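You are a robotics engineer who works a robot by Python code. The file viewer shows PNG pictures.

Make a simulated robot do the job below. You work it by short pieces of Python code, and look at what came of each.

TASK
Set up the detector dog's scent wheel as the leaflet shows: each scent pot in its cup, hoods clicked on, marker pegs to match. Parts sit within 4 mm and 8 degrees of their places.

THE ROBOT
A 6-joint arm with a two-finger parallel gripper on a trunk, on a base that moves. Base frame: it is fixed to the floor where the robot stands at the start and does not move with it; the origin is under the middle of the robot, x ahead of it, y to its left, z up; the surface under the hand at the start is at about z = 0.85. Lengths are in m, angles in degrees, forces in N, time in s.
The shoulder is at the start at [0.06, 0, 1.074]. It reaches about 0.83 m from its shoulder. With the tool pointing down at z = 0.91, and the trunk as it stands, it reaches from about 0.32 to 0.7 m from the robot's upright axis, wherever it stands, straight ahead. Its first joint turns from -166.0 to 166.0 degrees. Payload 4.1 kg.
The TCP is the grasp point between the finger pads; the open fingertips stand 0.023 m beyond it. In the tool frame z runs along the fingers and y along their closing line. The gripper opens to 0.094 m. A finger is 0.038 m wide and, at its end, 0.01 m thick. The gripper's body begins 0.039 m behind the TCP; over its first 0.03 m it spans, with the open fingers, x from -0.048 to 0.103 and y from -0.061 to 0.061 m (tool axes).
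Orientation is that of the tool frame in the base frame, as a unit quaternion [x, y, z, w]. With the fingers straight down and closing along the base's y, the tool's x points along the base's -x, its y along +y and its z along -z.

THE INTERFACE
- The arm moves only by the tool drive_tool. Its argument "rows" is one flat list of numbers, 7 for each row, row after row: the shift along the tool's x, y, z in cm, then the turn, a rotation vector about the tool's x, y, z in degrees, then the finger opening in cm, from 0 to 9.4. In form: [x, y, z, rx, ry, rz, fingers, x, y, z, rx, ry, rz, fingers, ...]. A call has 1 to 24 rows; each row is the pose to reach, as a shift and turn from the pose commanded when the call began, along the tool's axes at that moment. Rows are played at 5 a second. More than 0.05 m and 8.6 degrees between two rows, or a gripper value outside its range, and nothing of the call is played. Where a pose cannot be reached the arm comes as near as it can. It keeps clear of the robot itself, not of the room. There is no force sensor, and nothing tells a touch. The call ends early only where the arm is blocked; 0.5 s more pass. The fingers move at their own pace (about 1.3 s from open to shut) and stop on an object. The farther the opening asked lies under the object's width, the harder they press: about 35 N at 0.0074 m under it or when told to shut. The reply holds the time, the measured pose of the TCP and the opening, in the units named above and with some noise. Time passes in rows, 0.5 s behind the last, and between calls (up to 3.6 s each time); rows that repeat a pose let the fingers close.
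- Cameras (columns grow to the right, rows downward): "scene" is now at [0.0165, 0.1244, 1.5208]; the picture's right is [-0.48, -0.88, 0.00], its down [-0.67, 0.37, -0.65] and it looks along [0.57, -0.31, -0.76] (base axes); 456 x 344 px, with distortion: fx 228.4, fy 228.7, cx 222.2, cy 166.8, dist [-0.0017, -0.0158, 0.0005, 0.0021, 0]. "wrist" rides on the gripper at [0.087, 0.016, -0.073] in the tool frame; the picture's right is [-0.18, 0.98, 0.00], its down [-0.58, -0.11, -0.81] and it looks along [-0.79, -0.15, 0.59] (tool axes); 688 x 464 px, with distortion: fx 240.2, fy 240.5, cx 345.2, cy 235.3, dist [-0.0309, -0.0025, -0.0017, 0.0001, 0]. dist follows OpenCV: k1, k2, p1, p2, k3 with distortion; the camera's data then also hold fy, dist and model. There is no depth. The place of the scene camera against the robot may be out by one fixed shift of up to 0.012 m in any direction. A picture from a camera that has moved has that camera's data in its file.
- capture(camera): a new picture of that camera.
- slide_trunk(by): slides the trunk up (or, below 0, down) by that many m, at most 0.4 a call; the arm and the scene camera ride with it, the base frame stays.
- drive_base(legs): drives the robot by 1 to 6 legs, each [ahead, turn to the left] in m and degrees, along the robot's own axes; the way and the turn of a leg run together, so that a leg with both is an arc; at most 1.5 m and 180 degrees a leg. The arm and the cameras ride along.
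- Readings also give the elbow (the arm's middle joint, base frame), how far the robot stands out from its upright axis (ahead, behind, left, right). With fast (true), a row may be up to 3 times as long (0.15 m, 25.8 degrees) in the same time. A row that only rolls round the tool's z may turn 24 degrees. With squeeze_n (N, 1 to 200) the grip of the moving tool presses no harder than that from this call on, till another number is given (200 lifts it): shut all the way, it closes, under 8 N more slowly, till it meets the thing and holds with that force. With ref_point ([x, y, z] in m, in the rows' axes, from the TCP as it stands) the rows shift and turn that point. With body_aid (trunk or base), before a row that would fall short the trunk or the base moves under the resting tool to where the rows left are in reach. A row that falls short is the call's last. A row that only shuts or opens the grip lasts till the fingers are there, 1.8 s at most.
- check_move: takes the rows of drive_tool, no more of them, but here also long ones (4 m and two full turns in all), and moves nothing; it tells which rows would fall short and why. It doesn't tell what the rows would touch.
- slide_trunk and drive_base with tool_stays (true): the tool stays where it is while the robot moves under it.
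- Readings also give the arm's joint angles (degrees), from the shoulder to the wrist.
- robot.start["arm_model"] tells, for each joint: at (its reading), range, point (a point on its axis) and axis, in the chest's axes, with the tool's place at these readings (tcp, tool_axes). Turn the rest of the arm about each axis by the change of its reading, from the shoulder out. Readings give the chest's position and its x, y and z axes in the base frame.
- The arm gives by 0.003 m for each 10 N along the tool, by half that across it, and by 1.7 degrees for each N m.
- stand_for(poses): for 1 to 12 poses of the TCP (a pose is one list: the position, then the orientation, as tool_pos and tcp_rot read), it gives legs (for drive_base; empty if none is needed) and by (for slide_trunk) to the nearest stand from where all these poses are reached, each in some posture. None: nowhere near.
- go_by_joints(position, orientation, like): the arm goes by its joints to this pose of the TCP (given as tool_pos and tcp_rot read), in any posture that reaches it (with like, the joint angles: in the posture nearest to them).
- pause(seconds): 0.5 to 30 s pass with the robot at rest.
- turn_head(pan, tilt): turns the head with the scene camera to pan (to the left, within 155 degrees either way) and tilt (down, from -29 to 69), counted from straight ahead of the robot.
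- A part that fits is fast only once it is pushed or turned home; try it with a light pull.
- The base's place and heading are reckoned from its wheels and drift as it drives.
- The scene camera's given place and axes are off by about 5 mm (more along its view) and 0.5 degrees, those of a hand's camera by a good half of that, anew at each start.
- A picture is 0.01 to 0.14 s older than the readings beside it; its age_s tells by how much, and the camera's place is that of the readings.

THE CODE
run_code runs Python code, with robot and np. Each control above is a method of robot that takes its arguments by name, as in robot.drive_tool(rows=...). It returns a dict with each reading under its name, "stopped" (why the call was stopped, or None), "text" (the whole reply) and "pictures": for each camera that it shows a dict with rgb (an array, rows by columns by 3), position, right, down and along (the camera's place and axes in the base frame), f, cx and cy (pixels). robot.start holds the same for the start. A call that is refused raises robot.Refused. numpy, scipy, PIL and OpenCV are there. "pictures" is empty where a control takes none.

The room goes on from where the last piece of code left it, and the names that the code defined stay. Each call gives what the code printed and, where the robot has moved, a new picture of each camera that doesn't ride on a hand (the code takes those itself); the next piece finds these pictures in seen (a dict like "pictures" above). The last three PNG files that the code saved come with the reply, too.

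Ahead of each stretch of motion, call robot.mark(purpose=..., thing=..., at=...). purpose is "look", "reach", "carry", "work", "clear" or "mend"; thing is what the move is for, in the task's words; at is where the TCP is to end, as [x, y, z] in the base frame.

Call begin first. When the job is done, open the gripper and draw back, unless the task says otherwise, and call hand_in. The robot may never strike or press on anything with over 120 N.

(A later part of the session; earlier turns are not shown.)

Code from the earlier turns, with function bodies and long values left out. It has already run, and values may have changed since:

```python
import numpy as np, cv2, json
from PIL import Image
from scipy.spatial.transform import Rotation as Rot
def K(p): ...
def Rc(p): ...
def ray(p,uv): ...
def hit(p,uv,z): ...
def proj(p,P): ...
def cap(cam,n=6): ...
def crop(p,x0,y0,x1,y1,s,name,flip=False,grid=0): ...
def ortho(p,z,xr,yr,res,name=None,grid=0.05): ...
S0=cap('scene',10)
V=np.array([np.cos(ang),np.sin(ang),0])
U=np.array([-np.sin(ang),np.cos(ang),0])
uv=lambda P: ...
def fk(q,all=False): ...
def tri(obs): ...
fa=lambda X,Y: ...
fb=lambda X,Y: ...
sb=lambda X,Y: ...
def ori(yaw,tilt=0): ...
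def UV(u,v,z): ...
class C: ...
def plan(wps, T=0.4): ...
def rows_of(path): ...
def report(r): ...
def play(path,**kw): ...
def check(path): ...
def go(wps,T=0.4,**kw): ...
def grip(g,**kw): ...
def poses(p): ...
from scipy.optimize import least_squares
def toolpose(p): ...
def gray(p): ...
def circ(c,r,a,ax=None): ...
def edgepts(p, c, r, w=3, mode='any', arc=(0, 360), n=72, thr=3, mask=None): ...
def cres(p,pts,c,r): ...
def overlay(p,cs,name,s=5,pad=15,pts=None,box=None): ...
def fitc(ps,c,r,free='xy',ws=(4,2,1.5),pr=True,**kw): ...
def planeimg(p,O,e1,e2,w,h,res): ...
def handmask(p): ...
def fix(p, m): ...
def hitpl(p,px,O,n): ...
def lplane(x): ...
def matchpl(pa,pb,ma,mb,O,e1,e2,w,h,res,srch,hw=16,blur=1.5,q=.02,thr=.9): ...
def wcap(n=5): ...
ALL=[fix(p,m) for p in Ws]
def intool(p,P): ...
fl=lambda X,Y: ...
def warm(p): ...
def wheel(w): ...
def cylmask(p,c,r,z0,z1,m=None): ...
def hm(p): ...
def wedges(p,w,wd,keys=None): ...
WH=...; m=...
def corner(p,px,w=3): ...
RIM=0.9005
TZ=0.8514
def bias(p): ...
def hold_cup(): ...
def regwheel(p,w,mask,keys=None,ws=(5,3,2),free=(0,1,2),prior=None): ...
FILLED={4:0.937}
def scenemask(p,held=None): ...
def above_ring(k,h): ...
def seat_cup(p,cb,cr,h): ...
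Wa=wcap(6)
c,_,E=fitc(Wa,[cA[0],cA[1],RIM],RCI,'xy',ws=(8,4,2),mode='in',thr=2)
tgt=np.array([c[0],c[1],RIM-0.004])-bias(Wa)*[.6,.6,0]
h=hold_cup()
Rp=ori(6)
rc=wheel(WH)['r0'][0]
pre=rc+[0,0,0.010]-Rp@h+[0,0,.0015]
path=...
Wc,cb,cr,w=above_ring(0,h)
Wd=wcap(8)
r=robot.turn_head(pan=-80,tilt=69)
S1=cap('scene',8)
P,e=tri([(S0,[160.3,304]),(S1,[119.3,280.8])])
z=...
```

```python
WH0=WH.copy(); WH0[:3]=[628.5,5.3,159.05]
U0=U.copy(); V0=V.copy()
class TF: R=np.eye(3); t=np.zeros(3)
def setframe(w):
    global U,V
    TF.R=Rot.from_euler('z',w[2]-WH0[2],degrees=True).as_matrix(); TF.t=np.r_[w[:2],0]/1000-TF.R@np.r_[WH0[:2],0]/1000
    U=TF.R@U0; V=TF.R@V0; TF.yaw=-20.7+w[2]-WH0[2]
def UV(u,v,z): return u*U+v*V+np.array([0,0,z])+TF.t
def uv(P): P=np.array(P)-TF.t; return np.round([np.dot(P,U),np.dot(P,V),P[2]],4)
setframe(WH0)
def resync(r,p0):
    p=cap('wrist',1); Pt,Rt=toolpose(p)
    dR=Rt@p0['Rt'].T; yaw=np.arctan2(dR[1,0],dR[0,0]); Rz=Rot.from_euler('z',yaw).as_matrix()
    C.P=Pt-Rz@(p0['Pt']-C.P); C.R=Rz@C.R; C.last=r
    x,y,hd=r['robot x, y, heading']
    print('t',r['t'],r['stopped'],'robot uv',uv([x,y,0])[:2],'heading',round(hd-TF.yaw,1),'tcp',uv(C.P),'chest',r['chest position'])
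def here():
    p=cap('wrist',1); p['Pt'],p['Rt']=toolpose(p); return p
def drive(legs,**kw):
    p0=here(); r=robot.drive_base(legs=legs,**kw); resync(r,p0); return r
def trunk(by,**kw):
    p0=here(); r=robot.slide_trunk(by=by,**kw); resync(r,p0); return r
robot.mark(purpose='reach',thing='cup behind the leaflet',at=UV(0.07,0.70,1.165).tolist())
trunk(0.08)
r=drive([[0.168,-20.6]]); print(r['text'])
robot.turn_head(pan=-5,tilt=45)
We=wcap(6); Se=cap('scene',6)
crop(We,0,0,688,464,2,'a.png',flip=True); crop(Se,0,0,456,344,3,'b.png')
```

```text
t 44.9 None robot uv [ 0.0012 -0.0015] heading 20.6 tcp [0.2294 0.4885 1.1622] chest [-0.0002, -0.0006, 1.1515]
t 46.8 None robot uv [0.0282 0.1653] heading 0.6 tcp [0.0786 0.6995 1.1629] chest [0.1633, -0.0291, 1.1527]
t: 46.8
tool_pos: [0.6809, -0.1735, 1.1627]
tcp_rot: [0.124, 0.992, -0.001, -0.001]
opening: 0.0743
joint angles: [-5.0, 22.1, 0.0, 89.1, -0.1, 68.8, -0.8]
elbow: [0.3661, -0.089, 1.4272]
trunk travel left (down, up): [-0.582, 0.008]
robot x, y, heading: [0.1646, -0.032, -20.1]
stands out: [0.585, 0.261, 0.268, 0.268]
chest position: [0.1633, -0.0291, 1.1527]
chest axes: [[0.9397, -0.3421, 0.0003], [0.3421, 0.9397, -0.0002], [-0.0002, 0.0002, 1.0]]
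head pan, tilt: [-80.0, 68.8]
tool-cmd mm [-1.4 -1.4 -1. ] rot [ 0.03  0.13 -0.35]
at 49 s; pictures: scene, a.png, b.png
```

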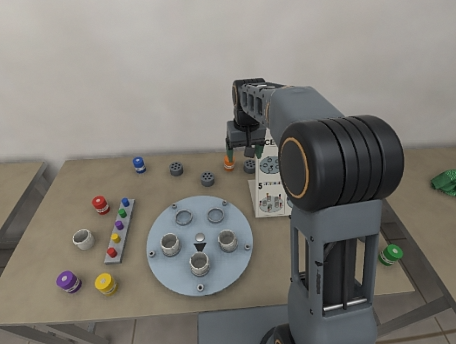

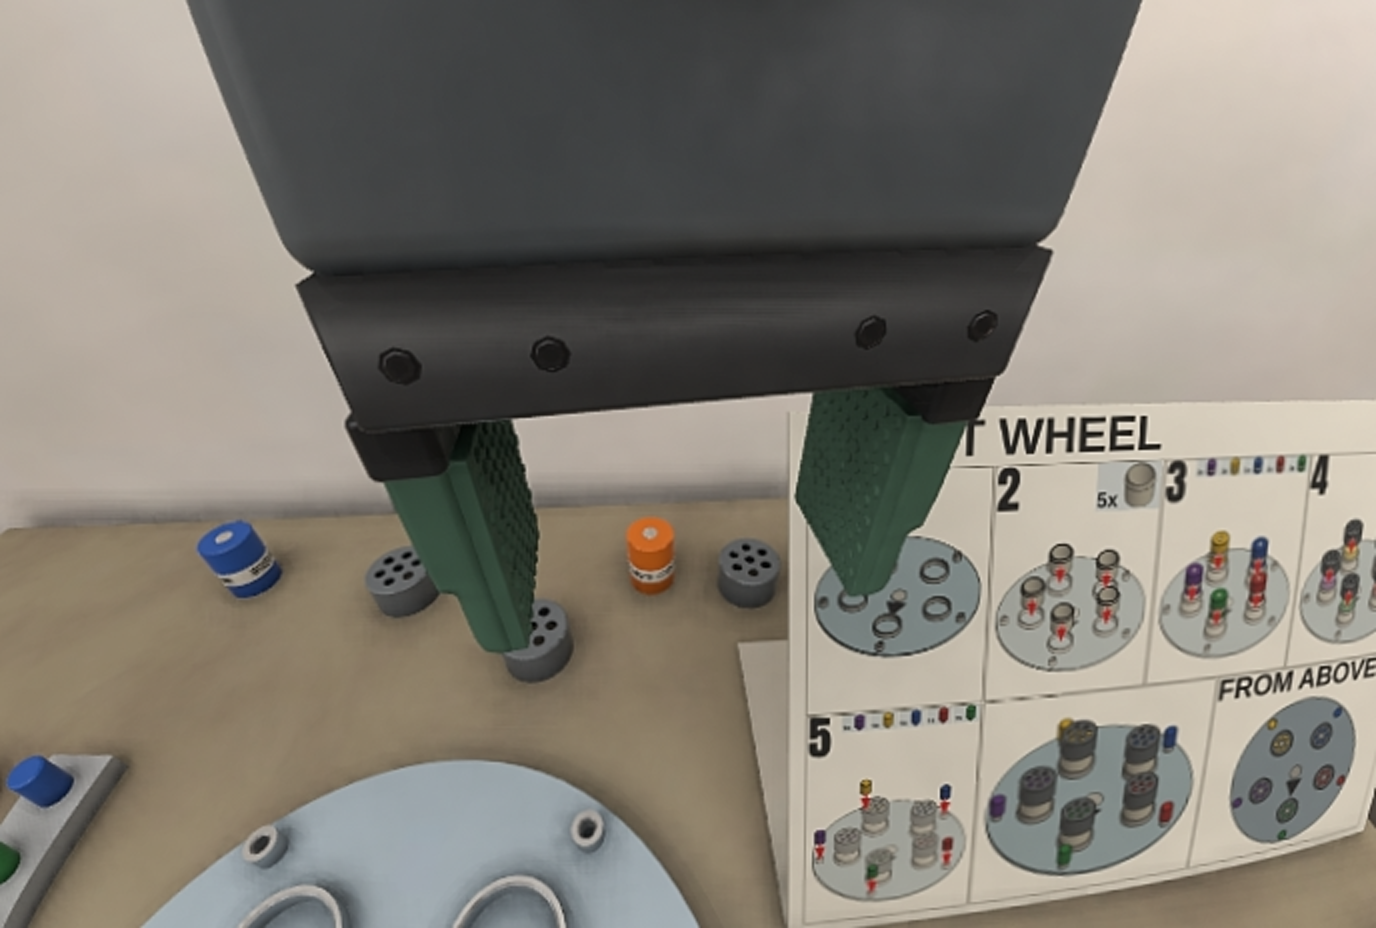

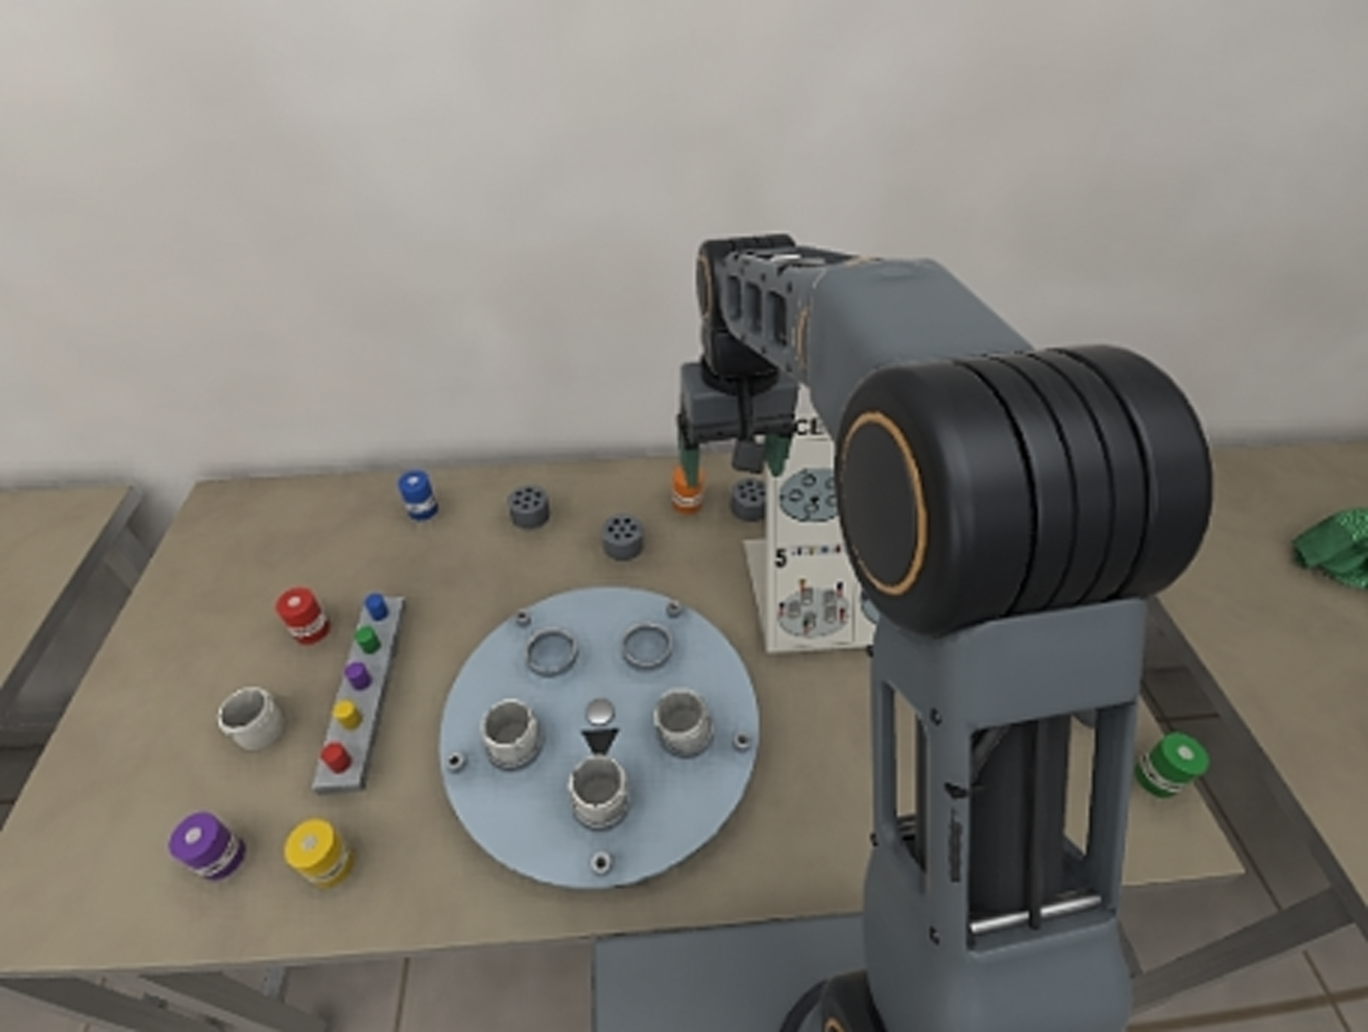

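```python
def oriV(y,t=0): return ori(TF.yaw+y,t)
path=plan([(UV(0.14,0.75,1.12),oriV(-40),None,0.2),(UV(0.145,0.82,0.945),oriV(-112),None,0.15)])
print(len(path),check(path))
robot.mark(purpose='look',thing='cup and hood behind the leaflet',at=path[-1][0].tolist())
play(path)
Wf=wcap(8)
crop(Wf,0,0,688,464,2,'a.png',flip=True)
```

```text
17 every row is in reach
t 52.4 stop None cmd [ 0.8183 -0.1542  0.945 ] err mm [-2.2  0.7  1.1] rot [-0.21 -0.09 -0.42] open 0.0743 q [-10.1, 63.8, 0.0, 55.9, -0.3, 60.3, 123.5] chest [0.1637, -0.0292, 1.1527]
tool-cmd mm [-2.4 -0.3 -0.7] rot [-0.33 -0.14 -0.53]
at 52 s; pictures: scene, a.png
```

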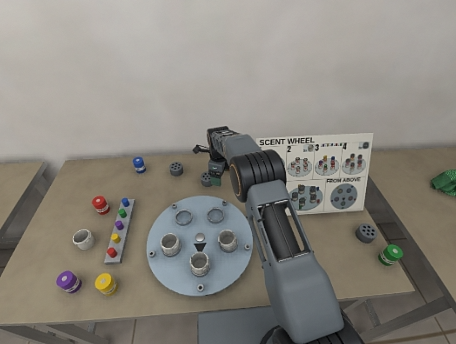

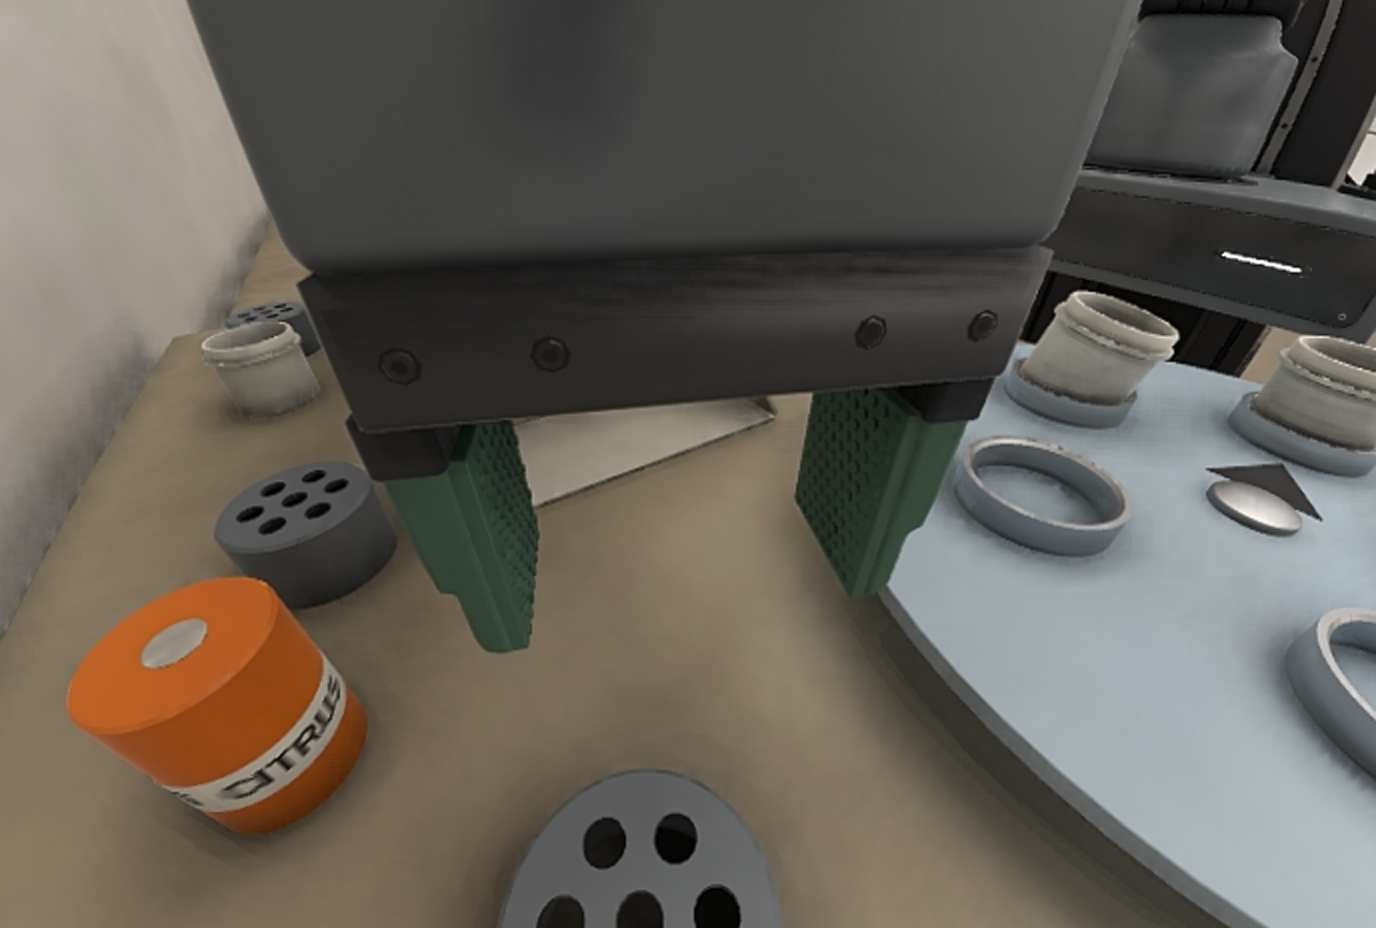

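```python
f2=lambda X,Y:[688-(X+.5)/2-.5,464-(Y+.5)/2-.5]
Wf['mask']=scenemask(Wf); We['mask']=scenemask(We)
w1=regwheel(We,WH,We['mask'],ws=(8,5,3,2)); w2=regwheel(Wf,w1,Wf['mask'],ws=(8,5,3,2))
WH=w1.copy(); setframe(WH)
cE=hit(Wf,f2(247,338),RIM); print('cupE',uv(cE), 'foot near edge',uv(hit(Wf,f2(280,414),TZ)))
cE,_,E=fitc(Wf,cE,0.0245,'xy',ws=(3,2),mode='ridge',thr=2); print(uv(cE))
for n,px in[('hood4',f2(265,313)),('hood3',f2(294,499)),('hood2',f2(640,912))]:
    print(n,[uv(hit(Wf,px,z)) for z in(0.88,0.885,0.89)])
print(uv(tri([(Wf,f2(294,499)),(We,f2(750,559))])[0]))
print('table corner',uv(hit(Wf,f2(172,338),TZ)),'wall',uv(hit(Wf,f2(0,632),TZ)))
ch=np.array(C.last['chest position']); A=np.array(C.last['chest axes']).T
for px in[(1078,186),(1376,222),(1025,270),(1360,338),(1200,303)]:
    P=hitpl(Wf,[f2(*px)],ch+A[:,0]*.175,A[:,0])[0]; print(px,(A.T@(P-ch)).round(3),P[2].round(3))
crop(Wf,0,250,190,420,6,'a.png',flip=True); crop(Wf,500,230,640,340,8,'b.png',flip=True)
crop(Se,190,110,300,240,8,'c.png')
```

```text
wheel [623.72   5.43 159.02] {'r2': 16, 's2': 17, 'r3': 18, 's3': 24, 'disc': 59} 0.2
wheel [623.49   7.31 159.22] {'r2': 15, 'r3': 31} 0.21
cupE [-0.188   0.9488  0.9005] foot near edge [-0.1691  0.9491  0.8514]
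fit [ 814.4 -517.3  900.5   24.5] n [72] mad px 0.17
[-0.1943  0.9494  0.9005]
hood4 [array([-0.3209,  0.9545,  0.88  ]), array([-0.3014,  0.9513,  0.885 ]), array([-0.2819,  0.9482,  0.89  ])]
hood3 [array([-0.0096,  0.9268,  0.88  ]), array([-0.0014,  0.9246,  0.885 ]), array([0.0068, 0.9225, 0.89  ])]
hood2 [array([0.1923, 0.8628, 0.88  ]), array([0.1932, 0.863 , 0.885 ]), array([0.1941, 0.8632, 0.89  ])]
[-0.0038  0.9256  0.8839]
table corner [-0.4065  1.0485  0.8514] wall [-0.0283  1.0523  0.8514]
(1078, 186) [ 0.175 -0.012 -0.18 ] 0.972
(1376, 222) [ 0.175  0.167 -0.172] 0.98
(1025, 270) [ 0.175 -0.028 -0.254] 0.898
(1360, 338) [ 0.175  0.193 -0.241] 0.912
(1200, 303) [ 0.175  0.104 -0.247] 0.906
at 52 s; pictures: a.png, b.png, c.png
```

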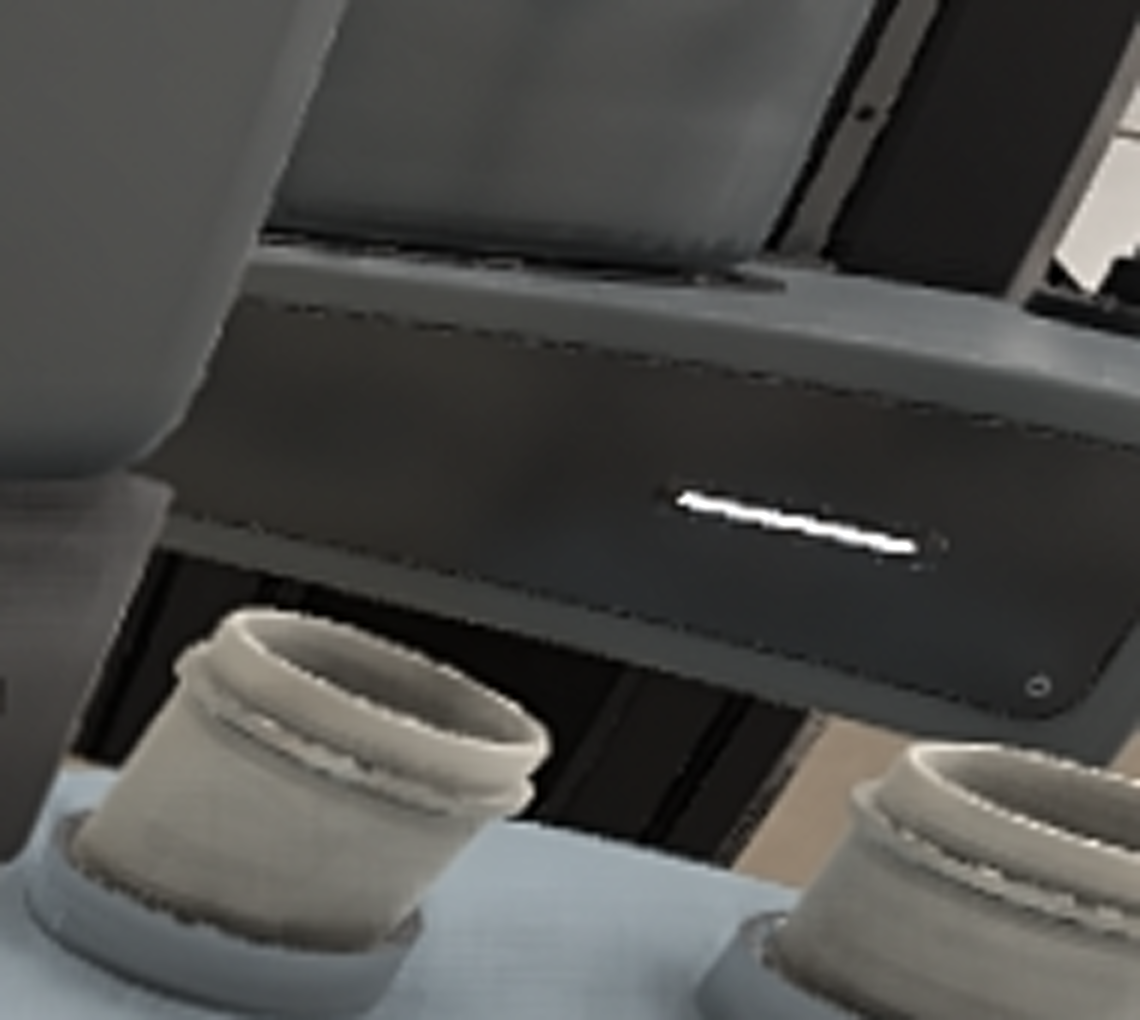

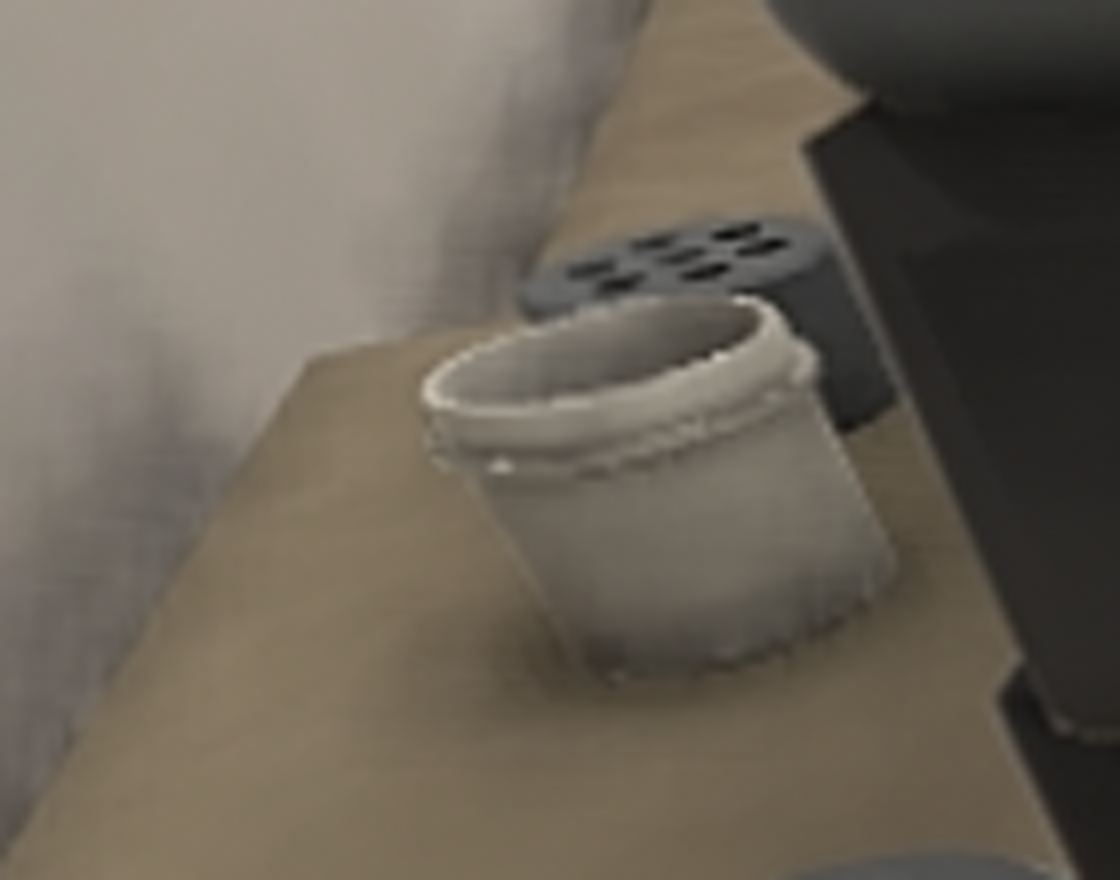

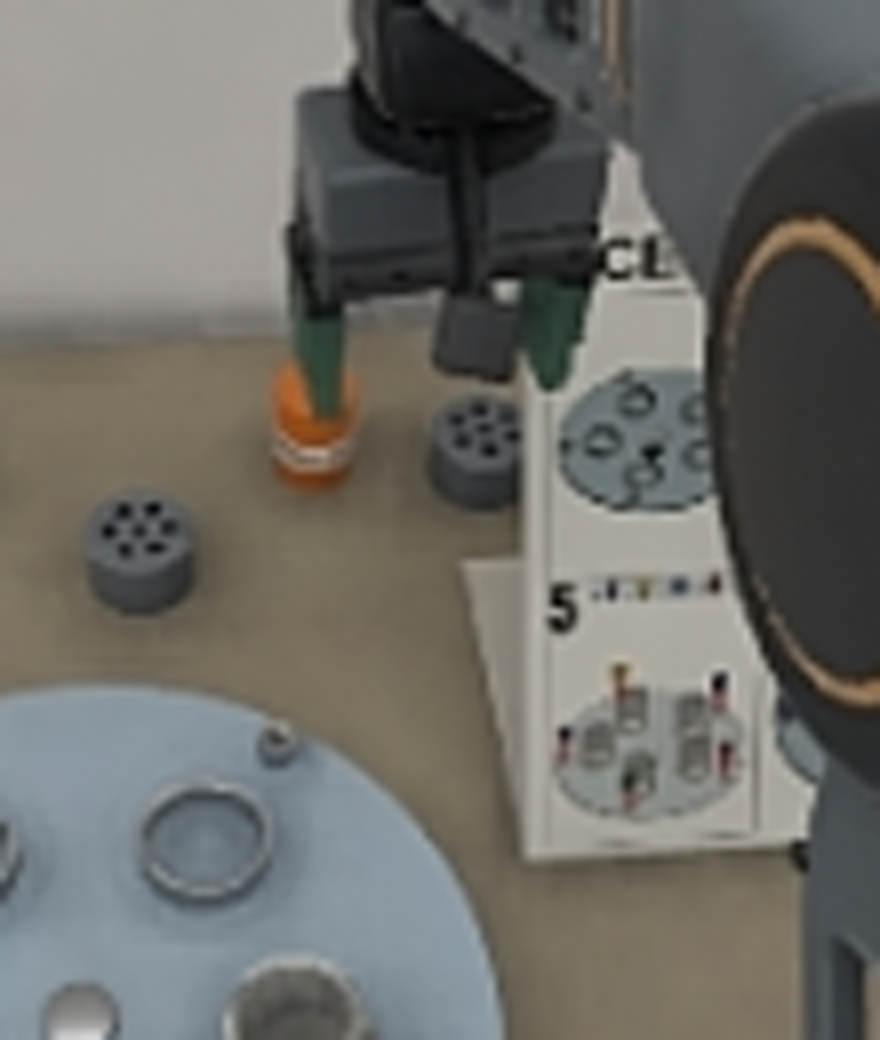

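```python
im=np.clip((Wf['rgb'][250:420,0:190]/255.)**.45*300,0,255).astype(np.uint8)
Image.fromarray(cv2.resize(im,None,fx=6,fy=6,interpolation=cv2.INTER_CUBIC)[::-1,::-1].copy()).save('a.png')
def armpts(r):
    P,R,pts=fk(r['joint angles'],True); A=np.array(r['chest axes']).T; ch=np.array(r['chest position'])
    return A@P+ch,A@R,pts@A.T+ch
def draw(p,segs,box,s,name):
    x0,y0,x1,y1=box; im=cv2.resize(p['rgb'][y0:y1,x0:x1],None,fx=s,fy=s,interpolation=cv2.INTER_CUBIC)
    for a,b,col in segs:
        q=(proj(p,np.linspace(a,b,12))-[x0,y0]+.5)*s-.5
        cv2.polylines(im,[q.round().astype(np.int32)],False,col,1)
    Image.fromarray(im).save(name)
def boxsegs(a,b,ey,w,h,col=(255,0,255)):
    ax=(b-a)/np.linalg.norm(b-a); ez=np.cross(ax,ey); S=[]
    cs=[(-1,-1),(-1,1),(1,1),(1,-1)]
    for i,(j,k) in enumerate(cs):
        o=j*w*ey+k*h*ez; o2=cs[(i+1)%4][0]*w*ey+cs[(i+1)%4][1]*h*ez
        S+=[(a+o,b+o,col),(a+o,a+o2,col),(b+o,b+o2,col)]
    return S
P,R,pts=armpts(We['r']); ey=np.cross([0,0,1],pts[5]-pts[1]); ey/=np.linalg.norm(ey)
S=boxsegs(pts[4],pts[5],ey,.033,.033)+boxsegs(P-R[:,2]*.039,P-R[:,2]*.1,R[:,1],.061,.035,(0,255,255))+[(pts[5]-ey*.04,pts[5]+ey*.04,(255,255,0)),(pts[3]-ey*.06,pts[3]+ey*.06,(255,255,0))]
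draw(Se,S,(215,65,345,175),10,'b.png')
for z in(0.15,0.2,0.25,0.3): print(z,hit(S1,[[253.5,286],[257,283],[260,279.5],[262.5,163],[267,161.5]],z)[:,:2].round(3).tolist())
# leaflet top edge
Sn=cap('scene',8)
print('TL',uv(tri([(Se,proj(Se,UV(.022,.813,1.117))),(We,f2(789,411))])[0]))
TL=[tri([(fix(Wd,m),f2(1126,203)),(S0,[216.3,63])])]; print(TL)
print('We TL ray',[uv(hit(We,f2(789,411),z)) for z in(1.11,1.117,1.125)])
print('We top ray',[uv(hit(We,f2(1300,400),z)) for z in(1.11,1.117,1.125)])
F1=fix(ALL[1],m); q=hitpl(F1,[fl(840,62)],*[lplane_ for lplane_ in (np.array([.6,-.3,1.117]),np.array([0,0,1.]))])[0]; print('W1 top ray',q@U0,q@V0)
print('legs S1',[[round(x@U0,3),round(x@V0,3),round(x[2],2)] for x in hit(S1,[[168,88],[176,82]],0.82)])
crop(S1,120,40,250,170,8,'c.png',grid=20)
```

```text
0.15 [[-0.237, 0.224], [-0.253, 0.206], [-0.267, 0.187], [-0.207, -0.479], [-0.234, -0.495]]
0.2 [[-0.23, 0.219], [-0.245, 0.203], [-0.259, 0.184], [-0.201, -0.458], [-0.227, -0.472]]
0.25 [[-0.223, 0.215], [-0.238, 0.199], [-0.251, 0.181], [-0.195, -0.436], [-0.22, -0.45]]
0.3 [[-0.216, 0.211], [-0.23, 0.195], [-0.242, 0.178], [-0.189, -0.414], [-0.213, -0.428]]
TL [0.0237 0.8017 1.125 ]
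[(array([ 0.76804616, -0.26687814,  1.11707725]), [array([2.9, 3.9]), array([1.2, 1.3])])]
We TL ray [array([0.0144, 0.8249, 1.11  ]), array([0.0182, 0.8134, 1.117 ]), array([0.0226, 0.8003, 1.125 ])]
We top ray [array([-0.293 ,  0.8228,  1.11  ]), array([-0.2721,  0.8114,  1.117 ]), array([-0.2481,  0.7985,  1.125 ])]
W1 top ray -0.36017602450005376 0.7682456700684489
legs S1 [[np.float64(-0.31), np.float64(0.38), np.float64(0.82)], [np.float64(-0.347), np.float64(0.371), np.float64(0.82)]]
at 52 s; pictures: a.png, b.png, c.png
```

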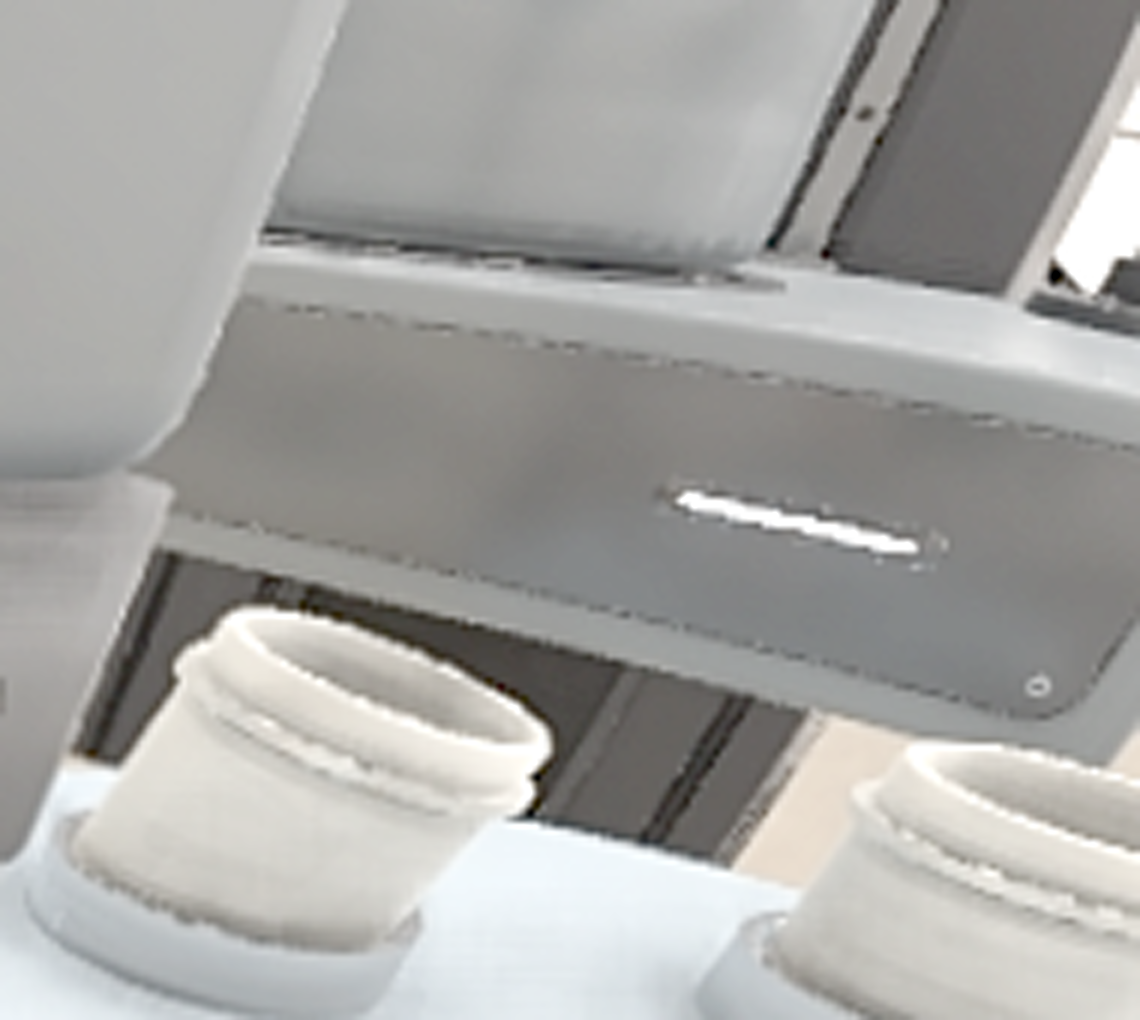

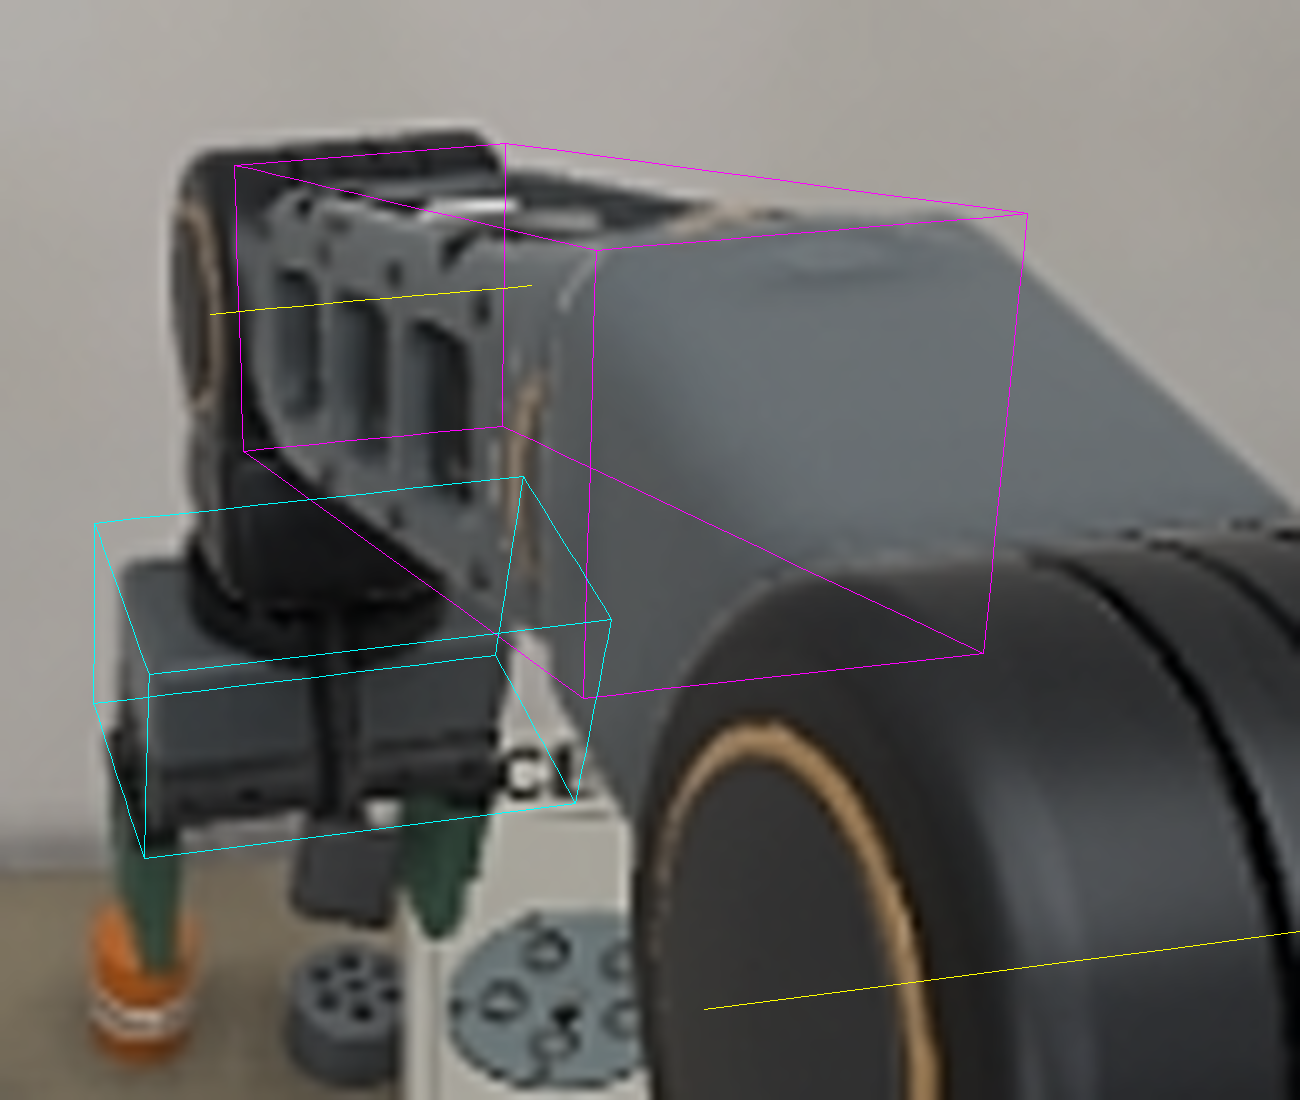

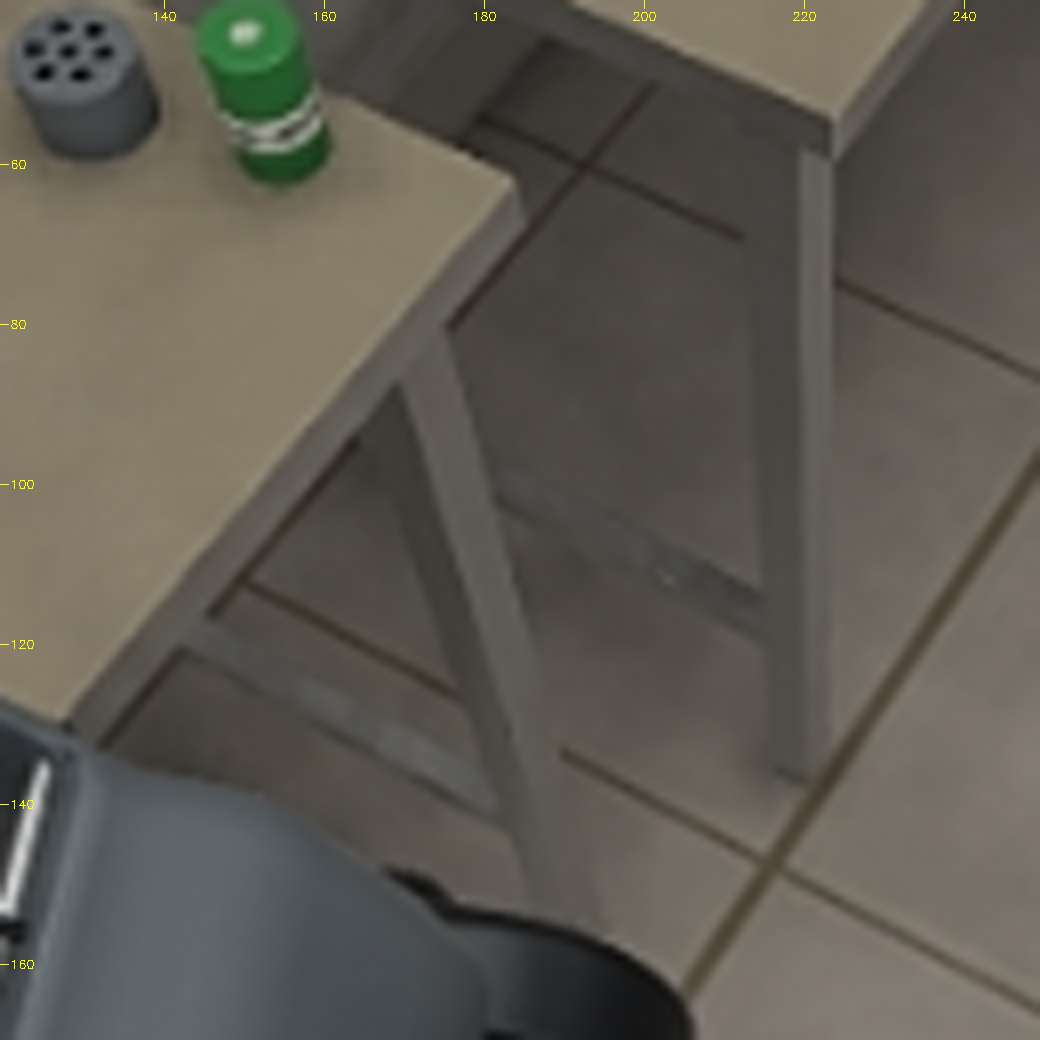

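```python
f6=lambda X,Y:[190-(X+.5)/6-.5,420-(Y+.5)/6-.5]
for n,px in[('top',(300,280)),('top',(700,335)),('top',(1100,392)),('bot',(200,557)),('bot',(500,632)),('bot',(800,706)),('bot',(900,728)),('corner',(1100,770))]:
    P=hitpl(Wf,[f6(*px)],ch+A[:,0]*.175,A[:,0])[0]; print(n,(A.T@(P-ch)).round(3))
LA=np.hypot(.0363,.3122); LB=np.hypot(.0363,.3369); OFFB=np.arctan2(.0363,.3369)
def armgeo(J,W):
    # J shoulder, W wrist (u,v,z) -> elbow, forearm axis (wrist to elbow side), lateral
    d=J-W; hd=np.hypot(*d[:2]); D=np.linalg.norm(d)
    if D>LA+LB-1e-4: return None
    a=np.arccos((LB**2+D*D-LA*LA)/(2*LB*D))+np.arctan2(d[2],hd); e=np.r_[d[:2]/hd,0]; Z=np.array([0,0,1.])
    return W+LB*(np.cos(a)*e+np.sin(a)*Z),np.cos(a+OFFB)*e+np.sin(a+OFFB)*Z,np.cross(Z,e)
EDGE=np.array([[u,0.815,1.121] for u in np.arange(-.405,.025,.003)])
def clearance(J,W,zt=None):
    g=armgeo(J,W)
    if g is None: return -1
    E,ax,ey=g
    if zt is not None:
        n=np.cross(ax,zt)
        if np.linalg.norm(n)>.05: ey=n/np.linalg.norm(n)
    ez=np.cross(ax,ey); d=EDGE-W; s=d@ax; y=abs(d@ey)-.03; z=abs(d@ez)-.031
    dist=np.where((y<0)&(z<0),np.maximum(y,z),np.hypot(np.maximum(y,0),np.maximum(z,0)))
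    up=ez*np.sign(ez[2]); above=(d@np.array([0,0,1.])-s*ax[2]>0)&(abs(d@np.cross([0,0,1.],ax))/np.hypot(*ax[:2])<.03)
    dist=np.where(above,-.03,dist); dist[(s<0)|(s>.34)]=1
    return dist.min()
for J in[(-.03,.39),(-.045,.40),(-.045,.415),(-.055,.425),(-.05,.465)]:
    J=np.r_[J,1.16]; out=[]
    for nm,G in[('cupE',[-.194,.949,.905]),('hood4',[-.305,.952,.889]),('hood3',[-.003,.925,.885])]:
        G=np.array(G); best=(-9,)
        for t in range(0,31,3):
            for az in range(-180,180,15):
                zt=-np.array([np.sin(np.radians(t))*np.sin(np.radians(az)),np.sin(np.radians(t))*np.cos(np.radians(az)),np.cos(np.radians(t))])
                W=G-zt*.177
                if W[1]>1.0: continue
                best=max(best,(round(clearance(J,W,zt)*1000,1),t,az))
        out.append((nm,round(clearance(J,G+[0,0,.177])*1000,1),best))
    print(J,out)
```

```text
top [ 0.175 -0.    -0.175]
top [ 0.175  0.088 -0.175]
top [ 0.175  0.16  -0.172]
bot [ 0.175  0.003 -0.25 ]
bot [ 0.175  0.08  -0.25 ]
bot [ 0.175  0.143 -0.249]
bot [ 0.175  0.162 -0.248]
corner [ 0.175  0.196 -0.244]
[-0.03  0.39  1.16] [('cupE', np.float64(19.9), (np.float64(27.3), 9, 45)), ('hood4', np.float64(-10.7), (np.float64(0.4), 12, 90)), ('hood3', np.float64(11.5), (np.float64(20.7), 12, 0))]
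[-0.045  0.4    1.16 ] [('cupE', np.float64(25.5), (np.float64(34.0), 9, 45)), ('hood4', np.float64(-0.9), (np.float64(9.5), 12, 90)), ('hood3', np.float64(14.0), (np.float64(25.5), 15, 0))]
[-0.045  0.415  1.16 ] [('cupE', np.float64(31.0), (np.float64(42.2), 12, 30)), ('hood4', np.float64(6.8), (np.float64(18.4), 12, 75)), ('hood3', np.float64(18.7), (np.float64(33.6), 18, 0))]
[-0.055  0.425  1.16 ] [('cupE', np.float64(35.2), (np.float64(48.2), 15, 15)), ('hood4', np.float64(13.5), (np.float64(26.2), 12, 60)), ('hood3', np.float64(20.9), (np.float64(38.4), 18, 0))]
[-0.05   0.465  1.16 ] [('cupE', np.float64(46.5), (np.float64(67.6), 15, 15)), ('hood4', np.float64(28.6), (np.float64(47.9), 15, 45)), ('hood3', np.float64(32.0), (np.float64(60.3), 24, 0))]
at 52 s; pictures: none, as the robot has not moved
```

```python
def sfix(p,x,A):
    q=dict(p); q.pop('g',None); R2=Rc(p)@Rot.from_rotvec(x[3:6],degrees=True).as_matrix()
    q['position']=p['position']+A@x[:3]/1000; q['right'],q['down'],q['along']=R2.T; return q
def dark(p):
    q=dict(p); G=p['rgb'].astype(float); q['g']=np.repeat(((G[...,0]-G[...,2])*2)[...,None],3,2); return q
def sedges(p,w,wd,mask=None):
    wm=wheel(w); E=[]
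    c,r=wm['disc']; c=c+[0,0,.002]; r=r-.001
    E.append((c,r,edgepts(dark(p),c,r,wd,'in',arc=(50,310),n=120,thr=4,mask=mask)))
    for k in range(5):
        c=wm['r%d'%k][0].copy()
        if k in FILLED:
            if FILLED[k]<.94: c[2]=.9365; E.append((c,.0245,edgepts(p,c,.0245,wd,'ridge',n=24,thr=3,mask=mask)))
        else: E.append((c,.029,edgepts(p,c,.029,wd,'ridge',n=24,thr=3,mask=mask)))
    return E
A=np.array(C.last['chest axes']).T; sx=np.zeros(6)
for wd in(3,2,1.2):
    E=sedges(sfix(Se,sx,A),WH,wd)
    def f(x):
        p=sfix(Se,x,A); return np.concatenate([cres(p,e,c,r) for c,r,e in E if len(e)]+[x[:3]/8*.5,x[3:]/.5*.5,
            2*(proj(p,UV(-.0038,.9256,.884))-[249.8,164.3]),2*(proj(p,UV(.193,.863,.884))-[207.4,176.2])])
    s=least_squares(f,sx+1e-3,loss='cauchy',f_scale=.4); sx=s.x; print(sx.round(2),np.median(abs(s.fun)))
Sf=sfix(Sn,sx,A)
overlay(sfix(Se,sx,A),[(c,r) for c,r,e in E]+[(UV(-.0038,.9256,.884),.026),(UV(.193,.863,.884),.026)],'a.png',s=7)
S=[]
for du in(-.34,-.38):
    for dv in(.405,.445): S.append((UV(du,dv,0),UV(du,dv,.82),(255,0,255)))
S+=[(UV(-.417,.367,.851),UV(.88,.367,.851),(0,255,255)),(UV(-.417,.367,.851),UV(-.417,1.05,.851),(0,255,255))]
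draw(Sf,S,(300,220,456,344),8,'b.png')
T_=lambda P: TF.R.T@(P-TF.t)
draw(S1,[(T_(a),T_(b),c) for a,b,c in S],(120,40,250,170),8,'c.png')
```

```text
[ 8.49 -3.27  0.88 -0.43  0.54 -0.11] 0.12310185310236313
[ 10.13 -11.37   0.46  -0.56   0.07   0.12] 0.12126683774037328
[ 10.1  -10.98   0.33  -0.55   0.09   0.09] 0.10360904920959196
at 52 s; pictures: a.png, b.png, c.png
```

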